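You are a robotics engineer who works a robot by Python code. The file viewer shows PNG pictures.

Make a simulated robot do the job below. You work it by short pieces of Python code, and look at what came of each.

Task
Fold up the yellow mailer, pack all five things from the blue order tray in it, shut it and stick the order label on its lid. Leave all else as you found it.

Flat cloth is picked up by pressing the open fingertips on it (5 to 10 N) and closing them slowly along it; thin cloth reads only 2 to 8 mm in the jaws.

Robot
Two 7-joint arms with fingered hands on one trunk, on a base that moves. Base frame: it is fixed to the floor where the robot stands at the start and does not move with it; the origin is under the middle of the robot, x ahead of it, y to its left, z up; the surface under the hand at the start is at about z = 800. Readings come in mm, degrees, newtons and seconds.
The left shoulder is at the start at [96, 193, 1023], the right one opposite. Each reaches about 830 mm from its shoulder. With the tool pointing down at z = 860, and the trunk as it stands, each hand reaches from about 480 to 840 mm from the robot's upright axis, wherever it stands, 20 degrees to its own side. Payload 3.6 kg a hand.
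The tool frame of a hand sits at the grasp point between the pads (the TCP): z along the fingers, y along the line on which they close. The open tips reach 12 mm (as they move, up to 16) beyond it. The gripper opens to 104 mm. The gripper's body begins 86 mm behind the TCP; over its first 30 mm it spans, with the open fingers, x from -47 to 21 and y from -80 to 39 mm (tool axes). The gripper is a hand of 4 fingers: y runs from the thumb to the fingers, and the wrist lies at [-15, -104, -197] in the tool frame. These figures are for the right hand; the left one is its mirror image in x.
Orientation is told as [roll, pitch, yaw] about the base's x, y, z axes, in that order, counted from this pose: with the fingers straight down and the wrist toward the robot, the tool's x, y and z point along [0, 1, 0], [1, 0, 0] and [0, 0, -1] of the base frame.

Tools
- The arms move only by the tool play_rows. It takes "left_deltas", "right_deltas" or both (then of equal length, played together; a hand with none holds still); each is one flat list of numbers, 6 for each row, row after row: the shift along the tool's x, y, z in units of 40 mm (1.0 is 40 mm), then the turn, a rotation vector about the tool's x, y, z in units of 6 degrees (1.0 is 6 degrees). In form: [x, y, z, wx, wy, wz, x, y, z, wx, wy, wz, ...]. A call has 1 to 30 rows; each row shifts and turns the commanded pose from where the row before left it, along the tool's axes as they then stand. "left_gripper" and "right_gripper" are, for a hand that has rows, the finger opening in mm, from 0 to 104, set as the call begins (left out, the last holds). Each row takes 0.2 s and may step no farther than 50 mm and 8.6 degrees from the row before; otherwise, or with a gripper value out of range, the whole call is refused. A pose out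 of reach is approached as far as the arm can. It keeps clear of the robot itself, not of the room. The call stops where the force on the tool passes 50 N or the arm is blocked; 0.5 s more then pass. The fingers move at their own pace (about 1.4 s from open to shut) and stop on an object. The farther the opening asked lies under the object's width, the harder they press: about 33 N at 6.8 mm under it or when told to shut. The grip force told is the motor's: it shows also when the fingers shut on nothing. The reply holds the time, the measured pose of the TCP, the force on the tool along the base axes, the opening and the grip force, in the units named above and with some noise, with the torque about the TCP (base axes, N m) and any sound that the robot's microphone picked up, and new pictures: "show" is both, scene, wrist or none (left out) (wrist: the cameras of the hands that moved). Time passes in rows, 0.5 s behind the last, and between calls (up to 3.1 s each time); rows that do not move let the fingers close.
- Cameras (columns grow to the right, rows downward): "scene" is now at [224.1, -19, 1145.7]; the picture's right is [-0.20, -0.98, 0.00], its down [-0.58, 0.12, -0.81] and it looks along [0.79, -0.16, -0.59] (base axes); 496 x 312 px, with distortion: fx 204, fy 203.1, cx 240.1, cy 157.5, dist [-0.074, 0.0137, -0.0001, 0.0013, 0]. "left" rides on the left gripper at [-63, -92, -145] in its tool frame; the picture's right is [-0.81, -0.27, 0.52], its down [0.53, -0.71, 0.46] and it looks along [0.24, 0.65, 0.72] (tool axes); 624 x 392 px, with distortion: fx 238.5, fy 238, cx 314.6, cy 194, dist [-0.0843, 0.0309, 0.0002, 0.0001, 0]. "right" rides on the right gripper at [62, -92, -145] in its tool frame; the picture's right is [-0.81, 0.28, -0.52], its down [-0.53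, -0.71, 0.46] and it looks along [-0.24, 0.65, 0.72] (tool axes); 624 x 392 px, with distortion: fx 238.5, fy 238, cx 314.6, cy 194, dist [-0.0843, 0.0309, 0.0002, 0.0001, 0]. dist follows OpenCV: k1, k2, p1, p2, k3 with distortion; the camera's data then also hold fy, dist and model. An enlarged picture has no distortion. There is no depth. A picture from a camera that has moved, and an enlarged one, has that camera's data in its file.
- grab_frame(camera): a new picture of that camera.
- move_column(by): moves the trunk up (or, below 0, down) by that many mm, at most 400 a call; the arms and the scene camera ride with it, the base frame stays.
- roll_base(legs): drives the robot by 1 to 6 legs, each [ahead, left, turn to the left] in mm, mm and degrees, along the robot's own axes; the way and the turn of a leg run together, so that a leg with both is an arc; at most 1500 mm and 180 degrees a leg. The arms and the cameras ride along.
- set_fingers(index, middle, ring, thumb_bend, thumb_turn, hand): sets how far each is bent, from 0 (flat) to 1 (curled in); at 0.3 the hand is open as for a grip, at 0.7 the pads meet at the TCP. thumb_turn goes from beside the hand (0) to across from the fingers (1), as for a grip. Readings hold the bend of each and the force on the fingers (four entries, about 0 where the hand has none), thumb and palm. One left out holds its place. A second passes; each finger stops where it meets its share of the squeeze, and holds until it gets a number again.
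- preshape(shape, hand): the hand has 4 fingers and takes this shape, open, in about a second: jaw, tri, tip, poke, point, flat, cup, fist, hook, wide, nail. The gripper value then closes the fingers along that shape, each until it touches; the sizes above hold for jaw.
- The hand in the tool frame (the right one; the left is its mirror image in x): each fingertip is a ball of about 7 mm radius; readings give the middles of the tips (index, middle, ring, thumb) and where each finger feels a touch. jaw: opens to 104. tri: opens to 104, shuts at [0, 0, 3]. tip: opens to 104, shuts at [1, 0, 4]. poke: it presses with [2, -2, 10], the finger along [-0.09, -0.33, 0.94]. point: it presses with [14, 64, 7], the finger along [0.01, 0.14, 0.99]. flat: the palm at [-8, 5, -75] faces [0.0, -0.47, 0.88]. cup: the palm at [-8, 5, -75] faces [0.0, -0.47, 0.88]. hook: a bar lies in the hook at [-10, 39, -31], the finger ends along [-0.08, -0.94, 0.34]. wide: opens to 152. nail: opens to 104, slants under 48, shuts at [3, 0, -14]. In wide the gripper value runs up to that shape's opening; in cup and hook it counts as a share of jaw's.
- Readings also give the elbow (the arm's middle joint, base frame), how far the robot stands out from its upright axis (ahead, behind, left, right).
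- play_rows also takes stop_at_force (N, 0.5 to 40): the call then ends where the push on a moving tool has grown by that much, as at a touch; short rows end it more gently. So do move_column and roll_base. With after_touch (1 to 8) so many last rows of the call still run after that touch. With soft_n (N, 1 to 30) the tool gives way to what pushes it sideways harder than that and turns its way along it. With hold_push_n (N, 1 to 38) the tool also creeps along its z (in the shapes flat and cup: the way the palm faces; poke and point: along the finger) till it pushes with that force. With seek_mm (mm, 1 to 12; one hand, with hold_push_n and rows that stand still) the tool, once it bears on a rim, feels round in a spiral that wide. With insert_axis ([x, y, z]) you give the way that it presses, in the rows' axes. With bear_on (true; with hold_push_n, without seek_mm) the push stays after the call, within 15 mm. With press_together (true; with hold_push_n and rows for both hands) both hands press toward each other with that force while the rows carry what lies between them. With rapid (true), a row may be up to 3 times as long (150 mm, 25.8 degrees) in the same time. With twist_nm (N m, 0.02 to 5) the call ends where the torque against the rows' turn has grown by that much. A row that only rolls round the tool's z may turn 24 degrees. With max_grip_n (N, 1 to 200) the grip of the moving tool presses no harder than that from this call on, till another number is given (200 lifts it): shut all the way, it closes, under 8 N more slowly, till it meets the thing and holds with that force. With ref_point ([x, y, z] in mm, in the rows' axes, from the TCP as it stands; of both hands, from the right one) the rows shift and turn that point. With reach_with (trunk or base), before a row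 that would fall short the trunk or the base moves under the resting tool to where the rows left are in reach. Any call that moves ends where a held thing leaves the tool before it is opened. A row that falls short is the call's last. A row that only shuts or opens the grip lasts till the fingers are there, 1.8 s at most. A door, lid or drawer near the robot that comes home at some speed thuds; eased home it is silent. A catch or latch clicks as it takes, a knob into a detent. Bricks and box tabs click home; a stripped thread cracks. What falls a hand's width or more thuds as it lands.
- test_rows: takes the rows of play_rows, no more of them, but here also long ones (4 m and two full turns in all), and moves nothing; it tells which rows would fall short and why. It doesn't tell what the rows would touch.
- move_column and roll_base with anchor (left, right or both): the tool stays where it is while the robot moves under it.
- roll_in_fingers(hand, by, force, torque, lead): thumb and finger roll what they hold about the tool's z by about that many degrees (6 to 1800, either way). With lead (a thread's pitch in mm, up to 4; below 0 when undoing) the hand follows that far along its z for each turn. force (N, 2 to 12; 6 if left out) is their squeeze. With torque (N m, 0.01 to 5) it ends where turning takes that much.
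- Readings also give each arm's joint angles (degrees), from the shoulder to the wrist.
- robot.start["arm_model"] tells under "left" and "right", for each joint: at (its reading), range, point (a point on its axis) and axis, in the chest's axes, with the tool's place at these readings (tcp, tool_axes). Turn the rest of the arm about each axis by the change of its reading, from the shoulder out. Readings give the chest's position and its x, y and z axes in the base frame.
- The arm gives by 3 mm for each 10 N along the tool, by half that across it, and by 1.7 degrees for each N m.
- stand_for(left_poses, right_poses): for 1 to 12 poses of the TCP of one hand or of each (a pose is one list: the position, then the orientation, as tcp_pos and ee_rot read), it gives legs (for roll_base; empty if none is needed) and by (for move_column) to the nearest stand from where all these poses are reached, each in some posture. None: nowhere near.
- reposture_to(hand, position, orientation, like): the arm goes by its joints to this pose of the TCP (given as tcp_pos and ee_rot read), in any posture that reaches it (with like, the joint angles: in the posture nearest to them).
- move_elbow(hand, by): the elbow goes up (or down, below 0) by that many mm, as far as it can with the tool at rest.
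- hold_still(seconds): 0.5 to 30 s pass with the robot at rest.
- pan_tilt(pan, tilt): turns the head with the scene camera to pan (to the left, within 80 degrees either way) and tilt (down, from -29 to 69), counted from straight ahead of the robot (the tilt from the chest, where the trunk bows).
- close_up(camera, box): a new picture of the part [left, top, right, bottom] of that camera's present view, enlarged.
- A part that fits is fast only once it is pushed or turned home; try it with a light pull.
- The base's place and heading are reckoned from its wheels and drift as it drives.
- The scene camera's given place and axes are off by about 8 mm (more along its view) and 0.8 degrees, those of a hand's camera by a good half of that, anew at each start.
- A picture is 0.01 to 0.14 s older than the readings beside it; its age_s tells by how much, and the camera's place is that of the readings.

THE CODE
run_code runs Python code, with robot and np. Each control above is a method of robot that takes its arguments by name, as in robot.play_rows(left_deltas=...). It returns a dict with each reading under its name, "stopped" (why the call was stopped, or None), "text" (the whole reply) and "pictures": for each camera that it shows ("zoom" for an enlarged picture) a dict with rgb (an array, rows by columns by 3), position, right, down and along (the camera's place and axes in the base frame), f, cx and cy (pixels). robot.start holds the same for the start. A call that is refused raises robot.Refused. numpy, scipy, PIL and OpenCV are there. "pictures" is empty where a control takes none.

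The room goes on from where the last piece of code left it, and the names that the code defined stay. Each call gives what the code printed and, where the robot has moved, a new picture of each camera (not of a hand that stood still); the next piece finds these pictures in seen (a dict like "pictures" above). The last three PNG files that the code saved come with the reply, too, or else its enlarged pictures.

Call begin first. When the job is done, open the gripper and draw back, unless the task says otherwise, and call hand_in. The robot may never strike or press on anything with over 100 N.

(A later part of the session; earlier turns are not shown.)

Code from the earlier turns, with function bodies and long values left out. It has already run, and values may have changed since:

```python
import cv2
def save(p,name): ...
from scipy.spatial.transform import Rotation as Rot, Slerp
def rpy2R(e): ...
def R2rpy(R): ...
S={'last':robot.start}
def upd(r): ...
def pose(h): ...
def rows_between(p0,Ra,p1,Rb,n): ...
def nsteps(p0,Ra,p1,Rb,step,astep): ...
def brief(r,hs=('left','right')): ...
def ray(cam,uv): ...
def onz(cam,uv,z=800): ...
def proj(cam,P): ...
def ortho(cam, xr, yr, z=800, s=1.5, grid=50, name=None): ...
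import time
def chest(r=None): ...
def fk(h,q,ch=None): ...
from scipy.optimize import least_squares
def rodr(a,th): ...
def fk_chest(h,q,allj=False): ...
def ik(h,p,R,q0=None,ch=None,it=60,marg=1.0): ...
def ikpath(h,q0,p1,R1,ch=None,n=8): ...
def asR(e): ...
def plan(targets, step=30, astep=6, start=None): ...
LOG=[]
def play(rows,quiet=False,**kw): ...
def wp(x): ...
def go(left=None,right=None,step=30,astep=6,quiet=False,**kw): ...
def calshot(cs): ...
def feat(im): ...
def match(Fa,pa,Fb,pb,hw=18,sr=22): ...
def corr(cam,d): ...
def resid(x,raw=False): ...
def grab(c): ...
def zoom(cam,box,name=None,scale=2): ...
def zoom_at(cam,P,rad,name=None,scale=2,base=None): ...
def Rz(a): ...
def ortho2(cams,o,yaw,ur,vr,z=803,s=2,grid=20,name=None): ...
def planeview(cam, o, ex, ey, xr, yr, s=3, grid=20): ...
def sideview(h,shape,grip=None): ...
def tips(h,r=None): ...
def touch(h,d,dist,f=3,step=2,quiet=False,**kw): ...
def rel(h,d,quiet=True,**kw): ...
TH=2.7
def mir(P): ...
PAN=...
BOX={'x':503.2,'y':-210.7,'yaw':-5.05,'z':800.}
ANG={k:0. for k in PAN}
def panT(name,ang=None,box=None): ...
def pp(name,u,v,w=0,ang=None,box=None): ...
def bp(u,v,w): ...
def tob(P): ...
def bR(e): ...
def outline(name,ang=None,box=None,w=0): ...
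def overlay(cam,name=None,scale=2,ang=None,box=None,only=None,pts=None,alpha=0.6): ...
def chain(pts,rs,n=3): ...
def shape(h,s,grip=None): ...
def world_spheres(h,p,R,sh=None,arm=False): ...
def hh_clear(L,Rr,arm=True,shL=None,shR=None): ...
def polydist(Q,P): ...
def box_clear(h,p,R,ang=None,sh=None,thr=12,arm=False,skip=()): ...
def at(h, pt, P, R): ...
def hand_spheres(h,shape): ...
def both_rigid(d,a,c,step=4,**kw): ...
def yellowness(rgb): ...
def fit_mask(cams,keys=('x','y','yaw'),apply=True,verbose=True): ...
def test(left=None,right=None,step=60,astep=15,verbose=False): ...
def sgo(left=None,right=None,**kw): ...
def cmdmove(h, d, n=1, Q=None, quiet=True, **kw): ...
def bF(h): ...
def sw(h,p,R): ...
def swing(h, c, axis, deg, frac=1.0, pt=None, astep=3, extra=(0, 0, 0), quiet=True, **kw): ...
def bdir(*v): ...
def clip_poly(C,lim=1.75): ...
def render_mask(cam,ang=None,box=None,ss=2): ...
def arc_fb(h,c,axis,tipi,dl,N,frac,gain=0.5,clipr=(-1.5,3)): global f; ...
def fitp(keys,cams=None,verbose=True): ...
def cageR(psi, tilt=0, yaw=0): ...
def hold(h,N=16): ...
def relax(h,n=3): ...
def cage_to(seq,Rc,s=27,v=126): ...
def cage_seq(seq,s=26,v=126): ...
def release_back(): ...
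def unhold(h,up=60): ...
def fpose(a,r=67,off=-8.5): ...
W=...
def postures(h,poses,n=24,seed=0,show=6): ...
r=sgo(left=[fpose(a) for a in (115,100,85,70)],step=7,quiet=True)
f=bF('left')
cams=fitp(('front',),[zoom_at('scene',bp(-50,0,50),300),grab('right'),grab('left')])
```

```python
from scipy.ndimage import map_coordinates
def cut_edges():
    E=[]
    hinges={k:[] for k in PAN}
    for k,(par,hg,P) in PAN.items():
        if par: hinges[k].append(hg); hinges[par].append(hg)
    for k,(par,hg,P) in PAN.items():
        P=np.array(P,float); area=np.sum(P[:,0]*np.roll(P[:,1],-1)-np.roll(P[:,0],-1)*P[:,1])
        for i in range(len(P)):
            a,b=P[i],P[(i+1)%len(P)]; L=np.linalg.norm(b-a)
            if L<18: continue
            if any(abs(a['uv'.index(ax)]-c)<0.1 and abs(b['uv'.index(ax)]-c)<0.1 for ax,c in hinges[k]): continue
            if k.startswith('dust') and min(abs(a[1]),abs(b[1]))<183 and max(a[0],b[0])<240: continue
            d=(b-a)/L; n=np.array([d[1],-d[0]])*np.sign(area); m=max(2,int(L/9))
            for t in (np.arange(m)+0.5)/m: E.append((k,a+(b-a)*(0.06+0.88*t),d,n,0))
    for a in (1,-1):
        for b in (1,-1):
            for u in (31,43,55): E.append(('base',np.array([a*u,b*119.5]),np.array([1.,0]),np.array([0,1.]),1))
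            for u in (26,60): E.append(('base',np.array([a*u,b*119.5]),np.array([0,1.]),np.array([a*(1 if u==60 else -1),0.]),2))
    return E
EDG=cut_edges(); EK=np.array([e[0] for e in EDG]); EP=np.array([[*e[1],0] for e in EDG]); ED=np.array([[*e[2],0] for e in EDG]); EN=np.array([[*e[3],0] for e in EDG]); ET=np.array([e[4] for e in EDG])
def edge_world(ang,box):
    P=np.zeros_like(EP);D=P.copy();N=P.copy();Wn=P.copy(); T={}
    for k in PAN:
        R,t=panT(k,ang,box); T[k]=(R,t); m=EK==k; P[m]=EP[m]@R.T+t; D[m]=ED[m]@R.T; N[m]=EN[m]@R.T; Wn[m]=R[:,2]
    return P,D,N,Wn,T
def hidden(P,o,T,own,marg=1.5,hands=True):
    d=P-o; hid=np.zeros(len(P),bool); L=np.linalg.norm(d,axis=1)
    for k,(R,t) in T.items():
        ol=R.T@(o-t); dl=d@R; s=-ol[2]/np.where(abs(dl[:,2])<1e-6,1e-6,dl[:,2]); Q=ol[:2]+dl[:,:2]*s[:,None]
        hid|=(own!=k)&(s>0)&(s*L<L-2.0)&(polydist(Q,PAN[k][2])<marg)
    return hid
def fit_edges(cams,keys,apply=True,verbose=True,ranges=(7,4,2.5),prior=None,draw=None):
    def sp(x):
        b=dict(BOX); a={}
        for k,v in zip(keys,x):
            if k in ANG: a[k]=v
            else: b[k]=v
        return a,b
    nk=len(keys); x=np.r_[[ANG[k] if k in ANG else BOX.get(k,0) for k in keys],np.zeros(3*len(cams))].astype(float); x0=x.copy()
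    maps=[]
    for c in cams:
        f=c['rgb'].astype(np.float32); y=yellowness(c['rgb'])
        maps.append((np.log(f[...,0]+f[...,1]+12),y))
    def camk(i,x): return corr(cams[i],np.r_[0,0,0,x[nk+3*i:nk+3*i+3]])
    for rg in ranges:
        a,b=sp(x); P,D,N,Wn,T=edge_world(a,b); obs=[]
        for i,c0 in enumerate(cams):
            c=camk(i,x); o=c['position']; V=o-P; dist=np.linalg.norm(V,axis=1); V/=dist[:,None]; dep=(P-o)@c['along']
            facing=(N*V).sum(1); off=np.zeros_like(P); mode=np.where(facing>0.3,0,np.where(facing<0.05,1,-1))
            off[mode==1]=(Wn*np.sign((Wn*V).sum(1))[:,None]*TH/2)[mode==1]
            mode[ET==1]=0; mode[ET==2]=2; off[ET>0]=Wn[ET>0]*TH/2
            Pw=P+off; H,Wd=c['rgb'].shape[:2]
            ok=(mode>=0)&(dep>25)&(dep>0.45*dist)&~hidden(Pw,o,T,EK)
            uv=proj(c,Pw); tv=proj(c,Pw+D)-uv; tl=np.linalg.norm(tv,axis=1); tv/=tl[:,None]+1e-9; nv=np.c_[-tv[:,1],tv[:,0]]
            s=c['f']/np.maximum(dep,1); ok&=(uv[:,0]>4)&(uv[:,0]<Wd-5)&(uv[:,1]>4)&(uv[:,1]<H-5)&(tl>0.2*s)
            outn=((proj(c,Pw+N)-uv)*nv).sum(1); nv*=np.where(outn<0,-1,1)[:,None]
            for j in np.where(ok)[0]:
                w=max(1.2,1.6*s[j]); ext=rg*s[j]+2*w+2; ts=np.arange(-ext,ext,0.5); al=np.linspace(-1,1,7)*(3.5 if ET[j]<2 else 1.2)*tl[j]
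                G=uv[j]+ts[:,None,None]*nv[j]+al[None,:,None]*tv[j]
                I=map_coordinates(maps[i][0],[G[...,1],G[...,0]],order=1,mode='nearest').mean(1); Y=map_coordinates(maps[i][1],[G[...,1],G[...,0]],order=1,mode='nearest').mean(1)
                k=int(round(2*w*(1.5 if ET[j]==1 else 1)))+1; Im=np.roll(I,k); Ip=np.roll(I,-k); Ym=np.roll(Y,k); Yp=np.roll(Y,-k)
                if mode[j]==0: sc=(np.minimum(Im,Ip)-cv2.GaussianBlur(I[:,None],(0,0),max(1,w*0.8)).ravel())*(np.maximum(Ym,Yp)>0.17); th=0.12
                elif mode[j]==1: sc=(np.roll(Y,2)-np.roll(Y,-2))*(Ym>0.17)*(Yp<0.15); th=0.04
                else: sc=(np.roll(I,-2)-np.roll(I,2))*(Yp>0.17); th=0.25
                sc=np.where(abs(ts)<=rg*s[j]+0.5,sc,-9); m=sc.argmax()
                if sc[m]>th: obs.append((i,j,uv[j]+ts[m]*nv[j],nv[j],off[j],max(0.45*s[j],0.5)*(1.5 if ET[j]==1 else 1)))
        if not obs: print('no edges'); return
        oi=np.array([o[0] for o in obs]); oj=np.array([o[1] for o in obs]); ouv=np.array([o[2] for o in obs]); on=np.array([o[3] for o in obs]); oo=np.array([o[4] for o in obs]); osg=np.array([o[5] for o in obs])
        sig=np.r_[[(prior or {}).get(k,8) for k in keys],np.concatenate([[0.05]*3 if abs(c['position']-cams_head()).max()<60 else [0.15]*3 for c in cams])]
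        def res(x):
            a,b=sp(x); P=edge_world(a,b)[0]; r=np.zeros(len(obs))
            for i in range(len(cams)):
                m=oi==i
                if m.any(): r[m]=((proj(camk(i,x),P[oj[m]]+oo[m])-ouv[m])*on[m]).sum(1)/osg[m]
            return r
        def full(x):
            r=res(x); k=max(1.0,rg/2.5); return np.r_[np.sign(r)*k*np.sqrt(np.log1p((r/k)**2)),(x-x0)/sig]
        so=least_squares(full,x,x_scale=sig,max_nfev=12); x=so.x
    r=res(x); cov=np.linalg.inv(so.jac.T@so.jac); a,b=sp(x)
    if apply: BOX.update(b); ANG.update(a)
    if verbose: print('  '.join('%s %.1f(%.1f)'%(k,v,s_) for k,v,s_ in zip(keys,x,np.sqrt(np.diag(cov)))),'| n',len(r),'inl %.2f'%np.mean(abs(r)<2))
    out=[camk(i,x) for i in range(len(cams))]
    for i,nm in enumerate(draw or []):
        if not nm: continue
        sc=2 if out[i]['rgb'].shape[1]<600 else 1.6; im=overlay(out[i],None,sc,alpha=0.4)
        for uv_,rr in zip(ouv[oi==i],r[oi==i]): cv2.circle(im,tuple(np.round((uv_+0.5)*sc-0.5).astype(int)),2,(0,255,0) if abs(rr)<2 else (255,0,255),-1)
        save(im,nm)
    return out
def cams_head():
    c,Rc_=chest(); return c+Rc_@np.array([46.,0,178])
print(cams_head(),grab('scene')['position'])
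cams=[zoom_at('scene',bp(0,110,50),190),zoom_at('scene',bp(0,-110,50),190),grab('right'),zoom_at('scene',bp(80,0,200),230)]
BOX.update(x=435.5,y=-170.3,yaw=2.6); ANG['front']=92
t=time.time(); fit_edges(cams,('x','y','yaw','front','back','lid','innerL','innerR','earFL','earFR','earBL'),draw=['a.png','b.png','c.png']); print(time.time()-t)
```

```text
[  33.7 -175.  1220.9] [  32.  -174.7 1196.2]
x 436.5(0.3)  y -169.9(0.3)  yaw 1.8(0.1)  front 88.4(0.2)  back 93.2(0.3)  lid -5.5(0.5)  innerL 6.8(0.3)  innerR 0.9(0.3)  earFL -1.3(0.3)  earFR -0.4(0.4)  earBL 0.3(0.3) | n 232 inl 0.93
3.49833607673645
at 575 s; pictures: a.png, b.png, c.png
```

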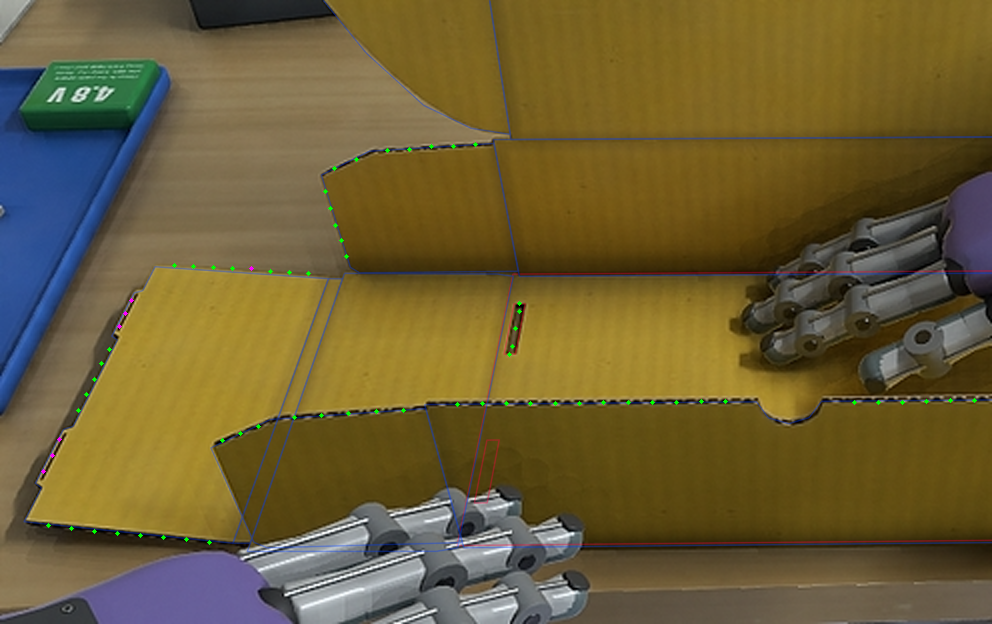

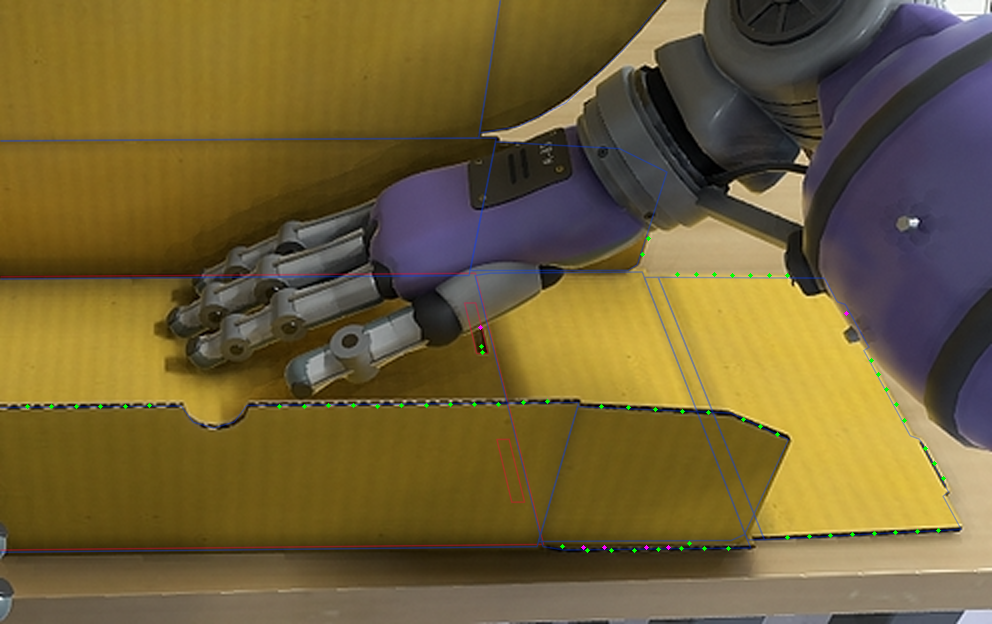

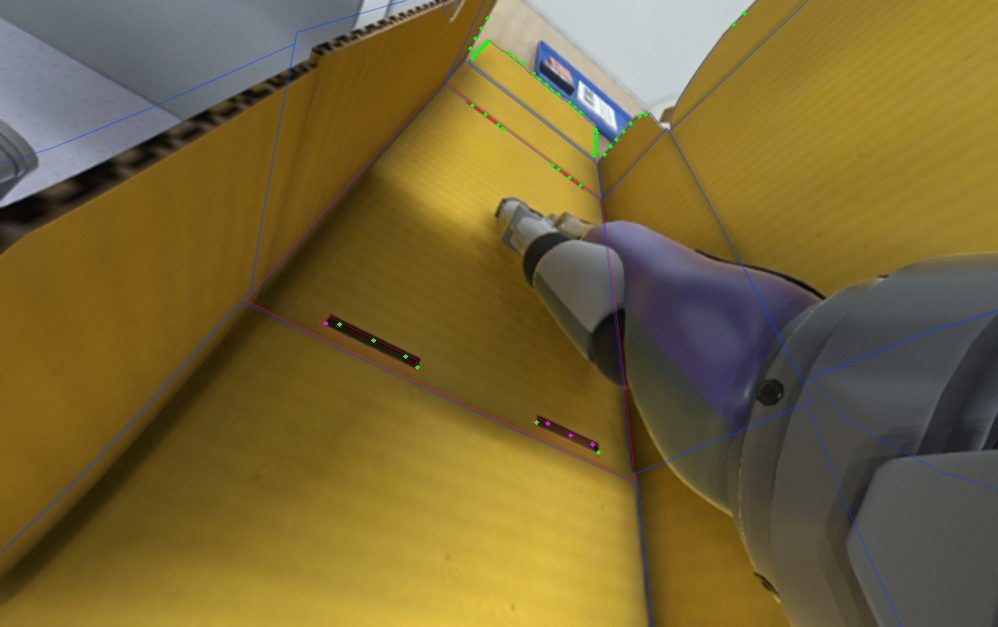

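```python
def panT(name,ang=None,box=None):
    box=box or BOX; par,hg,_=PAN[name]
    if par is None:
        R=Rz(box['yaw'])
        if box.get('roll',0) or box.get('pitch',0): R=R@Rot.from_euler('xy',[box.get('roll',0),box.get('pitch',0)],degrees=True).as_matrix()
        return R,np.array([box['x'],box['y'],box['z']+TH/2])
    Rp,tp=panT(par,ang,box); ax,c=hg; hw=box.get('hw',0)
    if ax=='u': a=np.array([0,-np.sign(c),0.]); p=np.array([c,0,hw])
    else: a=np.array([np.sign(c),0,0.]); p=np.array([0,c,hw])
    Ri=rodr(a,np.radians(ang[name] if ang and name in ang else ANG[name])); return Rp@Ri,Rp@(p-Ri@p)+tp
def Rz(a):
    a=np.radians(a); return np.array([[np.cos(a),-np.sin(a),0],[np.sin(a),np.cos(a),0],[0,0,1.]])
rel('left',bdir(-20,20,20))
sgo(left=[(bp(-170,250,120),bR([0,-15,-60])),(bp(-60,290,110),bR([0,-5,-75]))],quiet=True,step=20)
cams=[zoom_at('scene',bp(0,110,50),190),zoom_at('scene',bp(0,-110,50),190),grab('right'),zoom_at('scene',bp(80,0,200),230),zoom_at('left',bp(-20,120,40),170)]
ANG['front']=92; BOX['hw']=0
fit_edges(cams,('x','y','yaw','hw','z','front','back','lid','sideL','innerL','innerR','earFL','earFR','earBL'),draw=['a.png',None,'b.png',None,'c.png'],prior={'hw':1.5,'z':1.5});
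```

```text
x 436.9(0.3)  y -169.7(0.3)  yaw 2.0(0.1)  hw -0.9(0.3)  z 798.9(0.3)  front 89.1(0.1)  back 91.4(0.5)  lid -2.8(0.6)  sideL 0.7(0.3)  innerL 7.4(0.7)  innerR 1.3(0.3)  earFL -1.6(0.2)  earFR -0.2(0.4)  earBL -0.4(0.3) | n 303 inl 0.90
at 579 s; pictures: scene, left, a.png, b.png, c.png
```

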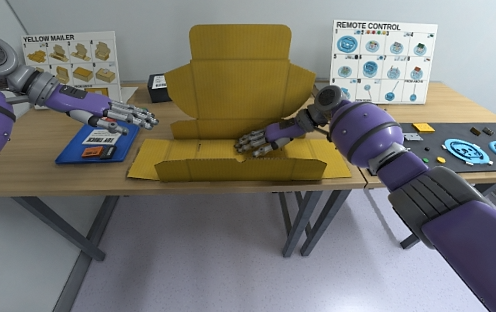

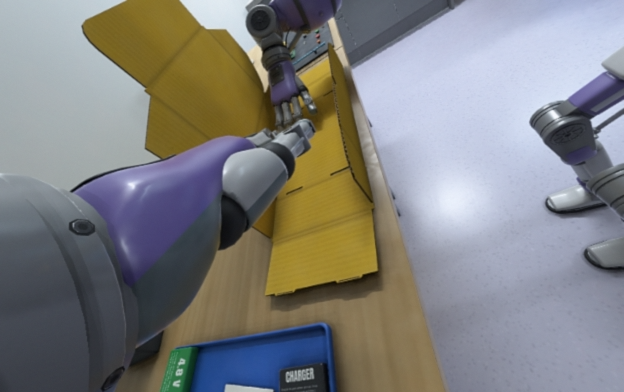

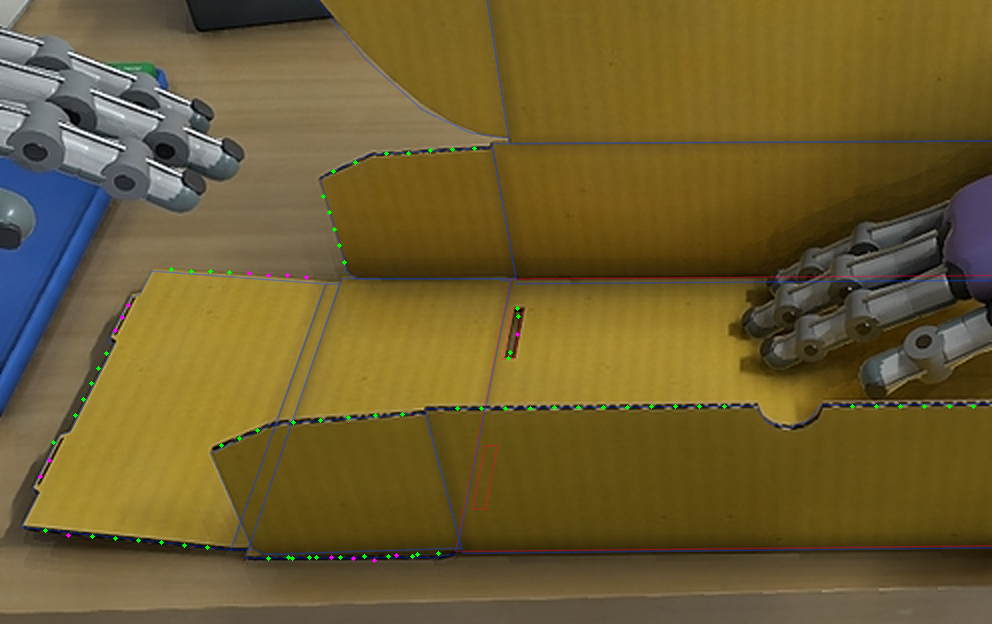

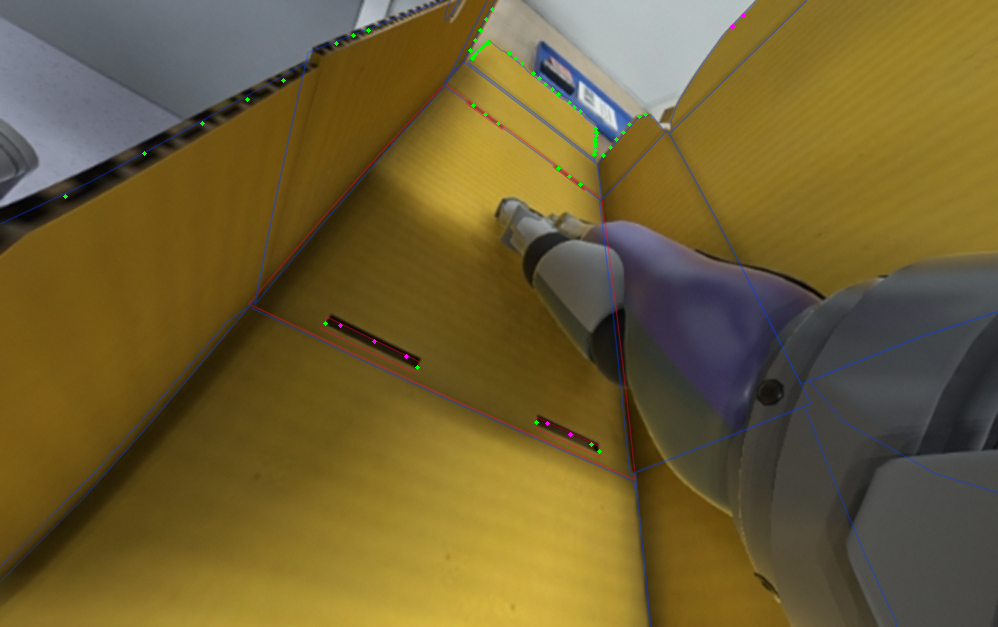

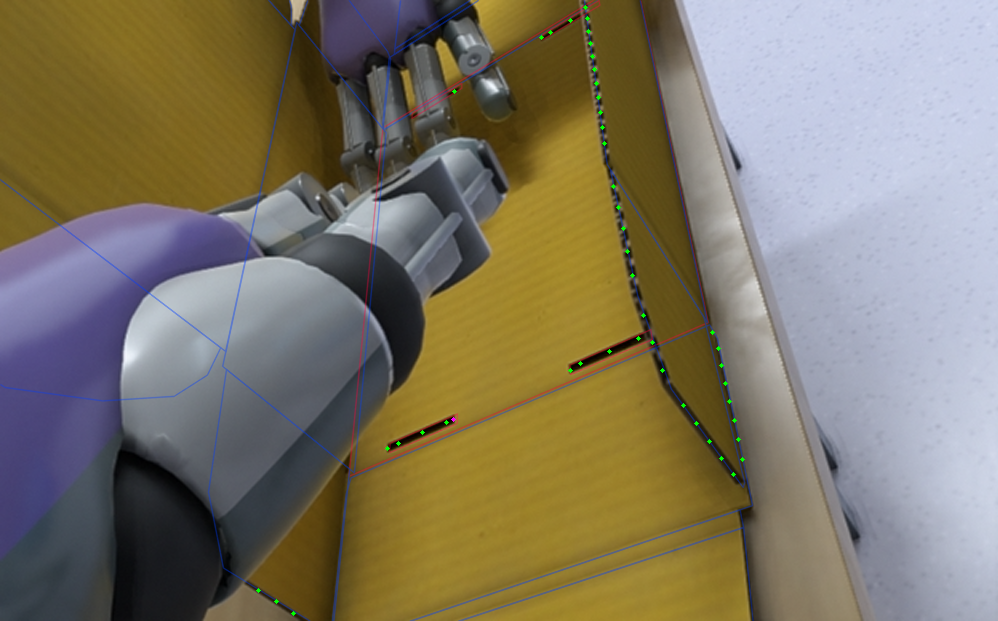

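```python
BOX['hw']=-1.0; BOX['z']=799.5
sgo(left=(bp(-130,300,150),bR([0,-20,-70])),quiet=True); shape('left','point')
r=upd(robot.roll_base(legs=[[140,0,0]],anchor='right')); brief(r); print(r['robot x, y, heading'])
upd(robot.pan_tilt(pan=0,tilt=50))
def look(keys,extra=(),draw=None,pts=None,**kw):
    b=grab('scene'); cams=[zoom_at('scene',P,rad,base=b) for P,rad in (pts or ((bp(0,110,45),190),(bp(0,-110,45),190)))]+[grab(c) if isinstance(c,str) else zoom_at(*c) for c in extra]
    return fit_edges(cams,keys,draw=draw,**kw)
ALLW=('x','y','yaw','front','back','lid')
look(ALLW,('left','right'),draw=['a.png'],ranges=(12,7,4,2.5))
print(S['last']['left_fingertips'])
PT_=[14,64,-1]
def ear_pose(h,name,a,r=57,w=42,off=-8.5,pitch=-25,yaw=None):
    sg=1 if name[-1]=='L' else -1; fb=-1 if name[3]=='F' else 1
    if yaw is None: yaw=np.interp(a,[0,60,130],[78,78,80] if fb<0 else [92,80,62])
    P=pp(name,fb*(81.3+w),sg*(123+r),off,{name:a}); return at(h,PT_,P,bR([0,pitch,-sg*yaw]))
for nm,other in (('earBL',{}),('earFL',{'earBL':92})):
    for a in (0,30,60,90,110,132):
        L=ear_pose('left',nm,a); print(nm,a,sw('left',*L),hh_clear(L,pose('right'),arm=False),box_clear('left',*L,ang={nm:a,**other},thr=10))
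```

```text
t=583.9 stopped=None
 left p=[434.7, 126.0, 949.0] rot=[0.2, -19.7, -68.4] F=[0.1, 0.8, 0.5] w=0.1 g=0.1
 right p=[461.8, -260.6, 774.3] rot=[-0.7, -7.2, 86.5] F=[1.7, 0.7, 15.4] w=0.0 g=0.1
[-29.4, -179.3, 1.1]
x 434.0(0.2)  y -172.9(0.2)  yaw 1.9(0.0)  front 88.7(0.1)  back 91.5(0.2)  lid -1.7(0.3) | n 341 inl 0.86
[[-13.7, 62.6, -0.6], [10.0, -6.8, -57.2], [24.3, -10.1, -61.9], [-18.3, 31.0, -27.0]]
earBL 0 562 (162.3, 'indextip', 'middletip') [('earBL', 'index', 1), ('earBL', 'indextip', 0)]
earBL 30 514 (153.4, 'indextip', 'middletip') [('earBL', 'index', 4), ('earBL', 'indextip', 0)]
earBL 60 464 (135.1, 'indextip', 'middletip') [('earBL', 'index', 6), ('earBL', 'indextip', 0)]
earBL 90 415 (109.5, 'indextip', 'middletip') [('earBL', 'index', 7), ('earBL', 'indextip', 0)]
earBL 110 388 (90.2, 'indextip', 'middletip') [('earBL', 'index', 7), ('earBL', 'indextip', 0)]
earBL 132 370 (69.6, 'indextip', 'middletip') [('earBL', 'index', 7), ('earBL', 'indextip', 0)]
earFL 0 369 (197.3, 'indextip', 'indextip') [('earFL', 'index', 0), ('earFL', 'indextip', 0)]
earFL 30 388 (180.0, 'indextip', 'indextip') [('earFL', 'index', 4), ('earFL', 'indextip', 0)]
earFL 60 398 (154.5, 'indextip', 'indextip') [('earFL', 'index', 7), ('earFL', 'indextip', 0)]
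earFL 90 397 (125.3, 'indextip', 'indextip') [('earFL', 'index', 7), ('earFL', 'indextip', 0)]
earFL 110 391 (107.6, 'indextip', 'indextip') [('earFL', 'index', 7), ('earFL', 'indextip', 0)]
earFL 132 379 (94.3, 'indextip', 'indextip') [('earFL', 'index', 5), ('earFL', 'indextip', 0)]
at 585 s; pictures: scene, right, left, a.png
```

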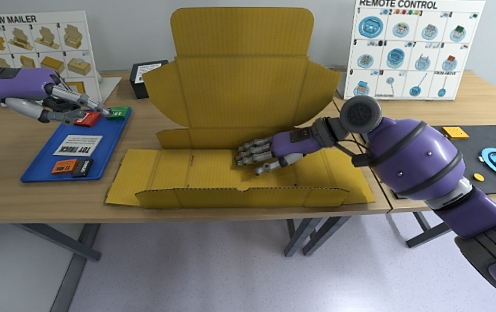

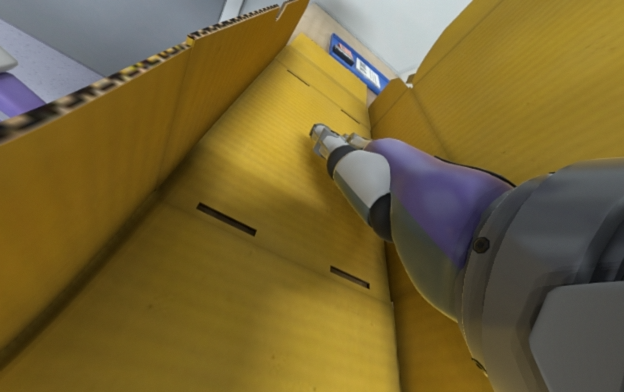

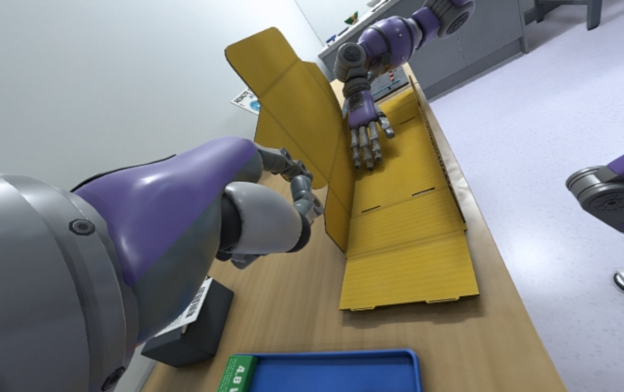

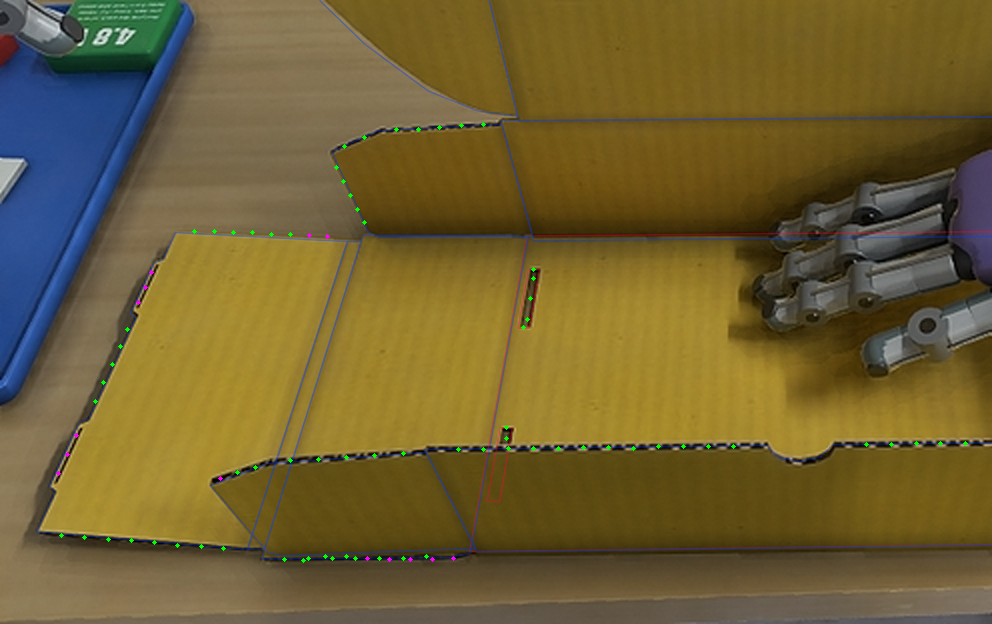

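```python
def ear_start(h,nm,off=-18):
    sg=1 if nm[-1]=='L' else -1; p,R=ear_pose(h,nm,0,w=28,off=off); return [(p+bdir(0,sg*55,55),R),(p+bdir(0,sg*45,0),R),(p,R)]
def ear_push(h,nm,angs,**kw):
    r=sgo(**{h:[ear_pose(h,nm,a,w=28) for a in angs]},step=5,astep=3,stop_at_force=5,quiet=True,**kw); f=bF(h); print(nm,angs[-1],r['stopped'],f,S['last'][h+'_finger forces']); return r
W=ear_start('left','earBL'); print([box_clear('left',*w,thr=8) for w in W])
sgo(left=W,step=15,quiet=True); 
r=ear_push('left','earBL',(0,15,30)); ANG['earBL']=28
look(('earBL','back'),('right',),pts=((bp(40,130,45),120),),ranges=(12,6,3))
assert not r['stopped']
r=ear_push('left','earBL',(45,60,75,90)); ANG['earBL']=88
look(('earBL','back'),('right',),pts=((bp(40,130,45),120),),ranges=(12,6,3),draw=['a.png','b.png']);
```

```text
[[], [], []]
earBL 30 None [ 1.3  0.6 -0.6] [1.2, 0.0, 0.0, 0.0, 0.1, 0.1]
earBL 22.2(1.3)  back 100.1(0.8) | n 37 inl 0.59
earBL 90 None [1.2 1.1 0. ] [1.2, 0.0, 0.1, 0.0, 0.0, 0.0]
earBL 91.8(1.1)  back 100.5(8.0) | n 7 inl 0.71
at 598 s; pictures: scene, right, left, a.png, b.png
```

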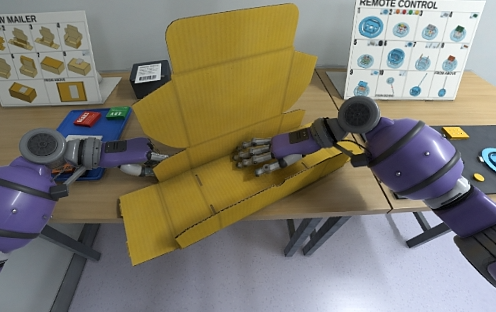

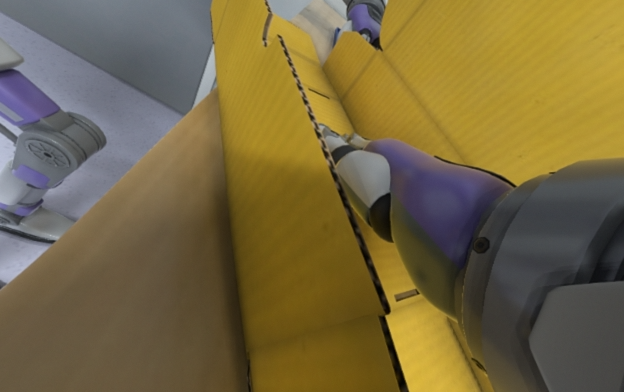

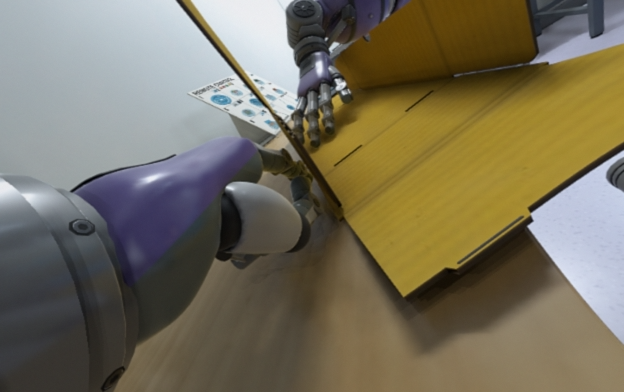

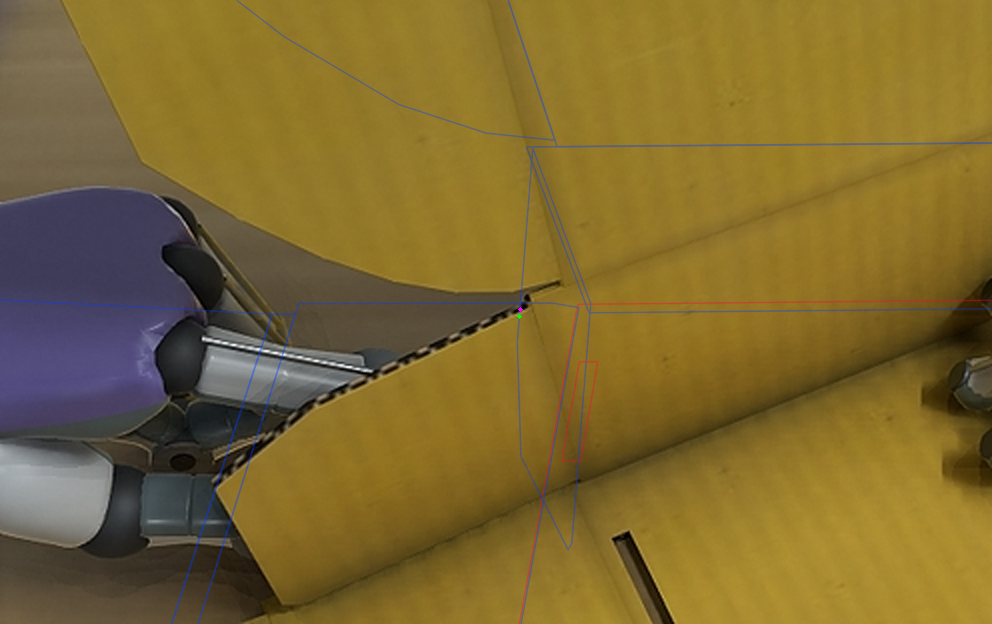

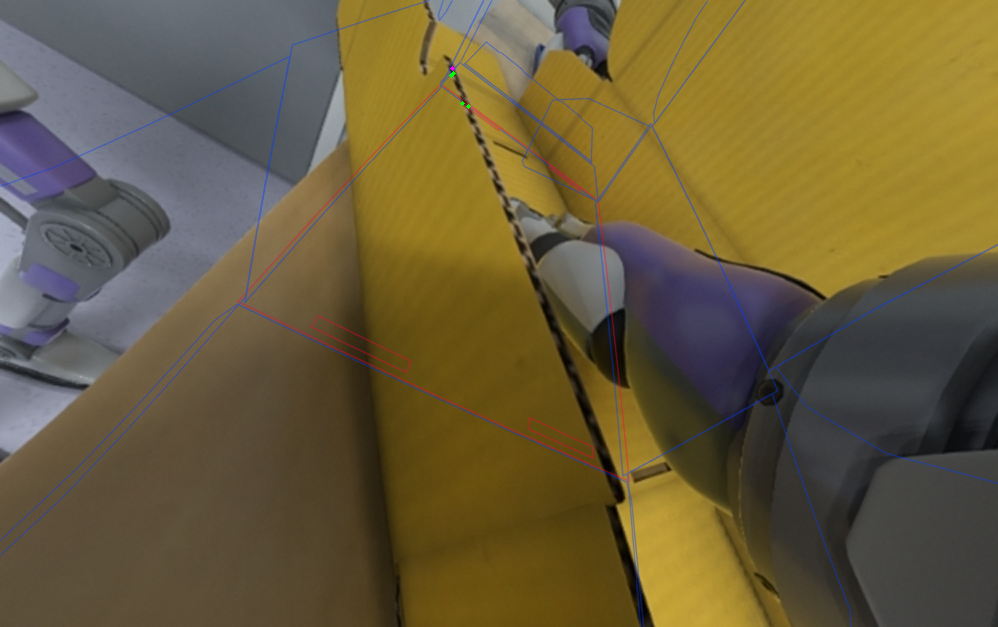

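```python
ANG.update(earBL=0,back=92); BOX.update(x=440,y=-150,yaw=25)
sc_=zoom_at('scene',bp(0,0,60),400); fit_mask([sc_],keys=('x','y','yaw')); 
cams=look(('x','y','yaw','back','front','lid','earBL'),('left','right'),draw=['a.png'],ranges=(10,6,3))
zoom_at('left',bp(80,185,8),45,'b.png',1.6); zoom_at('scene',bp(80,170,8),60,'c.png'); print(tob(tips('left')),tob(tips('right')))
```

```text
{'x': 438.6, 'y': -203.5, 'yaw': 29.3} cost 862
x 438.2(0.2)  y -202.1(0.2)  yaw 29.2(0.0)  back 92.0(0.2)  front 88.1(0.1)  lid -1.4(0.4)  earBL 2.8(0.2) | n 297 inl 0.73
[[ 88.4 135.6  16.2]
 [127.6 217.8  38.4]
 [142.5 220.3  41.2]
 [ 91.6 176.3  27.1]] [[ 31.7  21.8  13.3]
 [ 55.8  18.7   9.5]
 [ 69.1  -0.9  12. ]
 [-15.6   2.5  29.8]]
at 598 s; pictures: a.png, b.png, c.png
```

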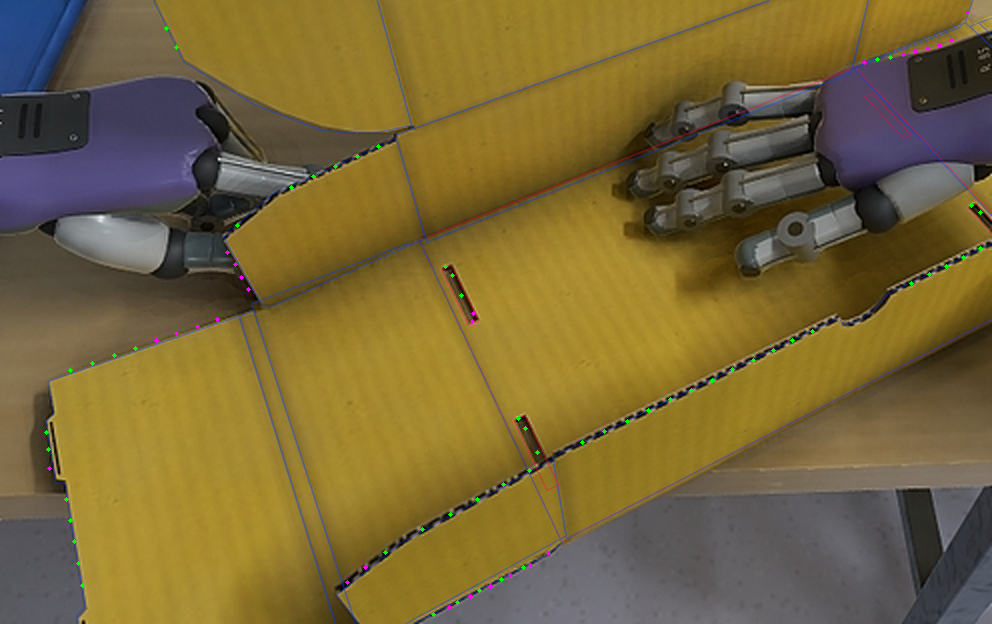

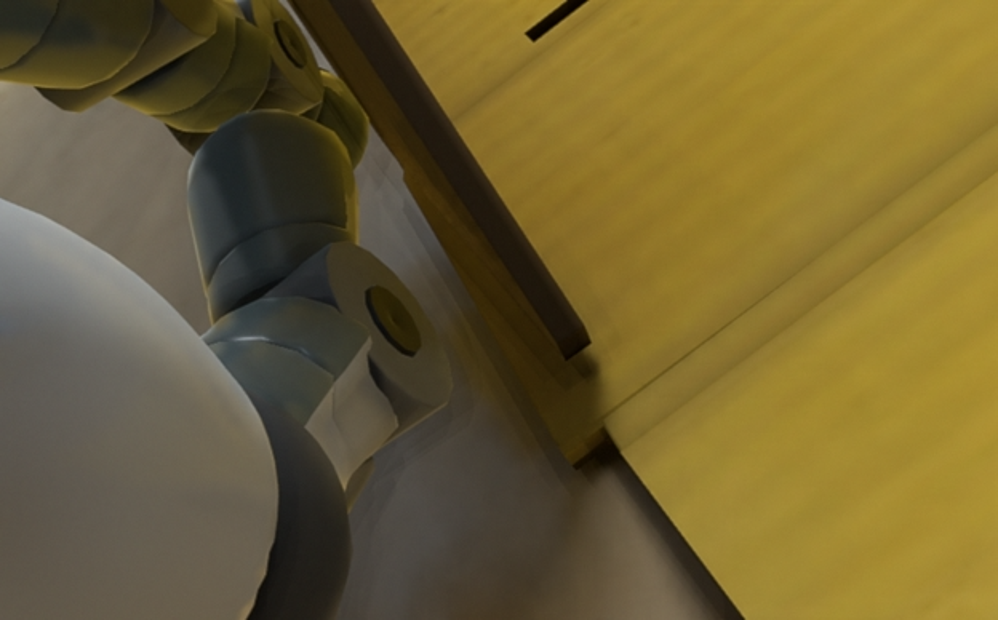

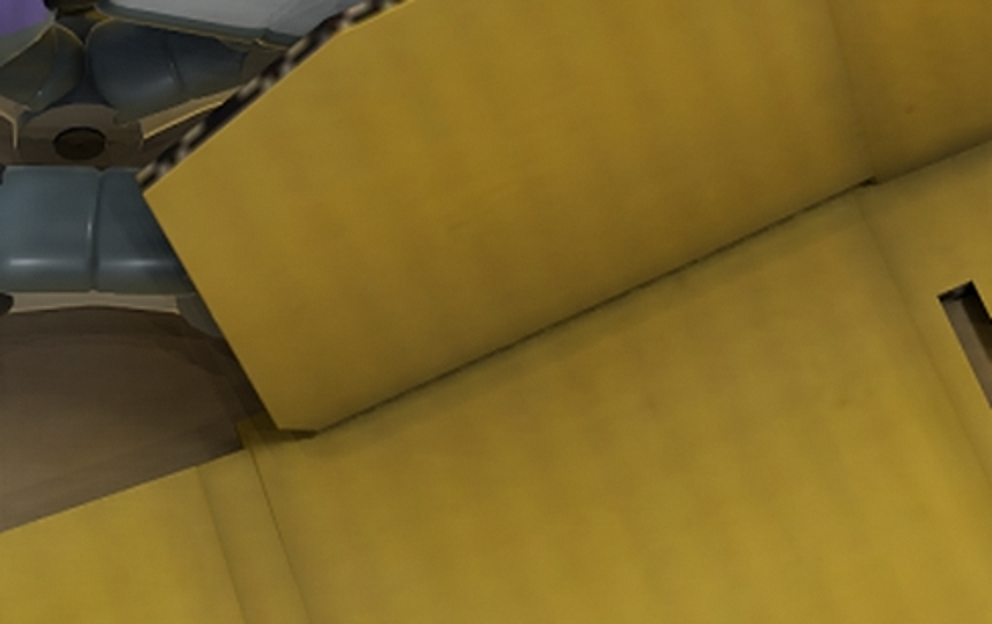

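```python
rel('left',bdir(14,0,3),step=5); rel('left',bdir(5,85,25),step=15); rel('left',[0,0,60],step=20)
ANG['earBL']=0
Rp=bR([0,-5,-42]); W=[at('left',PT_,bp(40,215,110),Rp),at('left',PT_,bp(45,130,100),Rp),at('left',PT_,bp(50,115,15),Rp),at('left',PT_,bp(69,108,14),Rp)]
for w in W: print(sw('left',*w),hh_clear(w,pose('right')),box_clear('left',*w,thr=12,arm=True))
print(test(left=W), S['last']['left_joint angles'])
```

```text
154 (204.9, 'indextip', 'indextip') []
190 (128.2, 'indextip', 'indextip') []
223 (83.0, 'indextip', 'indextip') [('base', 'indextip', 5), ('sideL', 'indextip', 9), ('table', 'indextip', 8)]
241 (77.5, 'indextip', 'middletip') [('base', 'indextip', 4), ('back', 'index', 3), ('back', 'indextip', 2), ('dustL', 'middle', 8), ('dustL', 'ring', 9), ('dustL', 'palm', 7), ('earBL', 'index', 7), ('earBL', 'indextip', 8), ('earBL', 'middle', 10), ('earBL', 'ring', 1), ('earBL', 'palm', 9), ('table', 'indextip', 6)]
left hand would fall short: row 4, 5, 6, 7, 8, 9, 10 (row 4: joint 4 at its end (1 is at the shoulder); short by 25.0 mm and 11.0 degrees; the last pose is in reach with the trunk moved by 50.0 mm; with reach_with the robot looks for a place from which the rows are in reach)
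left 
False [40.9, 55.9, 7.6, 103.2, 112.8, -79.2, -58.9]
at 601 s; pictures: scene, left
```

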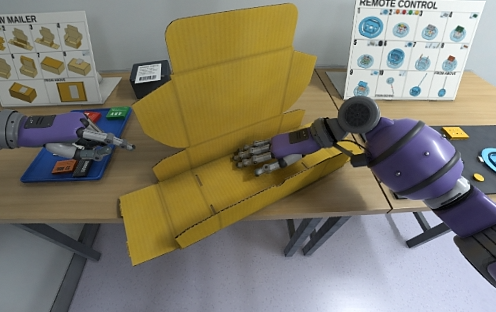

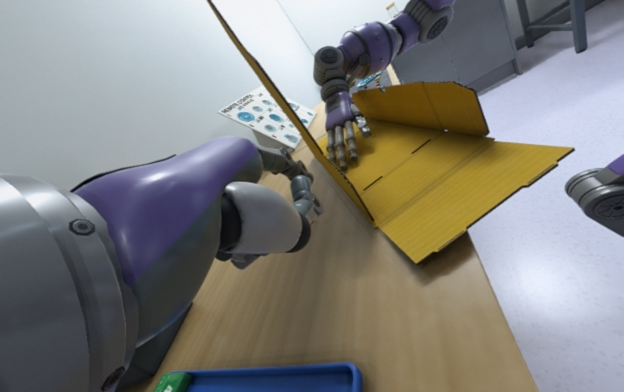

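```python
r=upd(robot.roll_base(legs=[[-125,0,0]],anchor='right')); brief(r); print(r['robot x, y, heading'])
cams=look(('x','y','yaw'),('left',),ranges=(10,6,3))
Rp=rpy2R([0,-5,-55]); c=tips('right')[1]
P0=bp(-100,250,7); W=[at('left',PT_,P0+[0,0,90],Rp),at('left',PT_,P0,Rp)]
for w in W: print(sw('left',*w),hh_clear(w,pose('right')),box_clear('left',*w,thr=20,arm=True))
P1=Rz(-30)@(P0-c)+c; print(P0,P1,sw('left',*at('left',PT_,P1,Rp)),test(left=W+[at('left',PT_,P1,Rp)]))
```

```text
t=604.5 stopped=None
 left p=[294.6, 97.2, 877.0] rot=[0.1, -25.1, -70.7] F=[-0.4, 0.0, -0.4] w=96.0 g=0.1
 right p=[462.2, -261.0, 774.8] rot=[-0.7, -7.6, 86.4] F=[0.6, 0.2, 2.3] w=0.0 g=0.1
[-157.6, -181.6, 0.8]
x 439.1(0.3)  y -201.7(0.3)  yaw 29.2(0.0) | n 234 inl 0.86
251 (256.5, 'indextip', 'thumbtip') []
270 (248.3, 'indextip', 'thumbtip') [('innerL', 'index', 16), ('innerL', 'indextip', 14), ('innerL', 'middle', 14), ('innerL', 'ring', 18)]
[229.8 -32.3 806.5] [326.8  75.4 806.5] 403 True
at 605 s; pictures: scene, left, 874_zoom.png, 875_zoom.png
```

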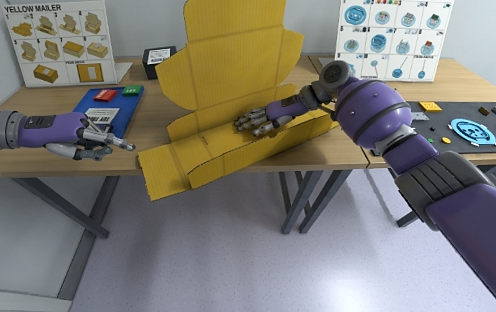

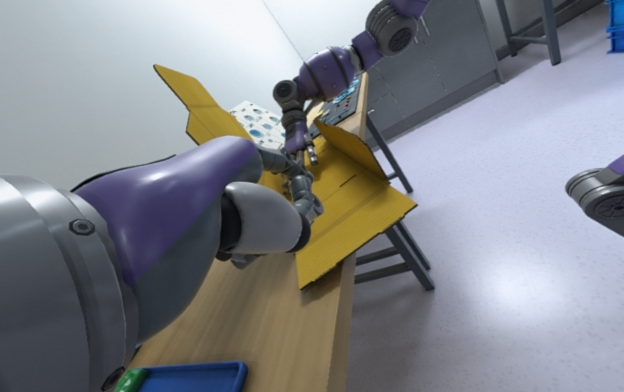

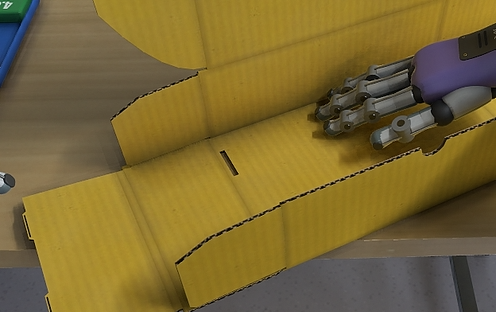

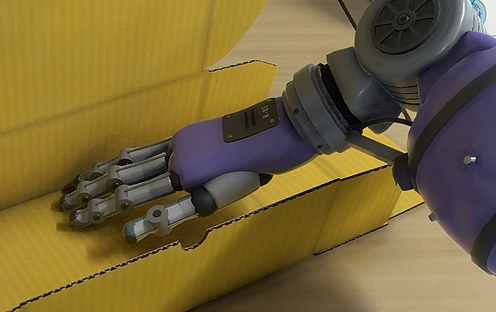

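```python
import re
for t_ in LOG[-9:]: print(re.findall(r'clock: .*|right_force: .*|right_finger forces: .*',t_))
r=upd(robot.play_rows(right_deltas=[0]*48,hold_push_n=10,bear_on=True)); brief(r,['right']); relax('right',2)
c=tips('right')[1]; P0=bp(-100,250,8)
sgo(left=[at('left',PT_,P0+[0,40,70],Rp),at('left',PT_,P0,Rp)],step=15,quiet=True)
r=touch('left',bdir(1,0,0),22,f=0.8,step=2,quiet=True); print(r['stopped'],tob(tips('left'))[0])
zoom_at('left',tips('left')[0],60,'a.png',1.5);
```

```text
['clock: 575.6', 'right_force: [1.7, 1.1, 15.1]', 'right_finger forces: [0.0, 15.0, 0.1, 0.0, 0.0, 0.0]']
['clock: 578.7', 'right_force: [3.3, 0.7, 14.7]', 'right_finger forces: [0.0, 14.6, 0.0, 0.0, 0.0, 0.1]']
['clock: 579.7', 'right_force: [3.7, 1.2, 15.4]', 'right_finger forces: [0.0, 15.4, 0.0, 0.1, 0.0, 0.0]']
['clock: 589.6', 'right_force: [-0.3, -0.6, 1.9]', 'right_finger forces: [0.0, 1.4, 0.0, 0.1, 0.1, 0.1]']
['clock: 592.3', 'right_force: [-1.4, -1.0, 2.1]', 'right_finger forces: [0.1, 1.9, 0.1, 0.0, 0.0, 0.0]']
['clock: 596.7', 'right_force: [-1.4, -0.5, 1.8]', 'right_finger forces: [0.0, 1.9, 0.9, 0.0, 0.0, 0.0]']
['clock: 598.7', 'right_force: [0.9, -0.5, 2.3]', 'right_finger forces: [0.0, 2.4, 0.1, 0.0, 0.1, 0.0]']
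['clock: 600.4', 'right_force: [1.0, -0.2, 2.3]', 'right_finger forces: [0.1, 2.0, 0.0, 0.0, 0.0, 0.0]']
['clock: 601.5', 'right_force: [0.2, 0.3, 2.3]', 'right_finger forces: [0.0, 2.1, 0.0, 0.0, 0.0, 0.1]']
t=606.6 stopped=None
 right p=[463.5, -263.4, 769.0] rot=[-1.1, -9.2, 86.5] F=[0.5, 2.1, 9.4] w=0.0 g=0.3
  right joints allow a turn about the tool's z of: [200.0, -30.0]
relaxed [0.1 3.8 9.5]
stopped in row 11 (left hand): the force on the tool changed by as much as was asked; the commanded pose now lies on the row's line, as far along as the tool got [-80.3 252.    6.8]
at 614 s; pictures: scene, right, left, a.png
```

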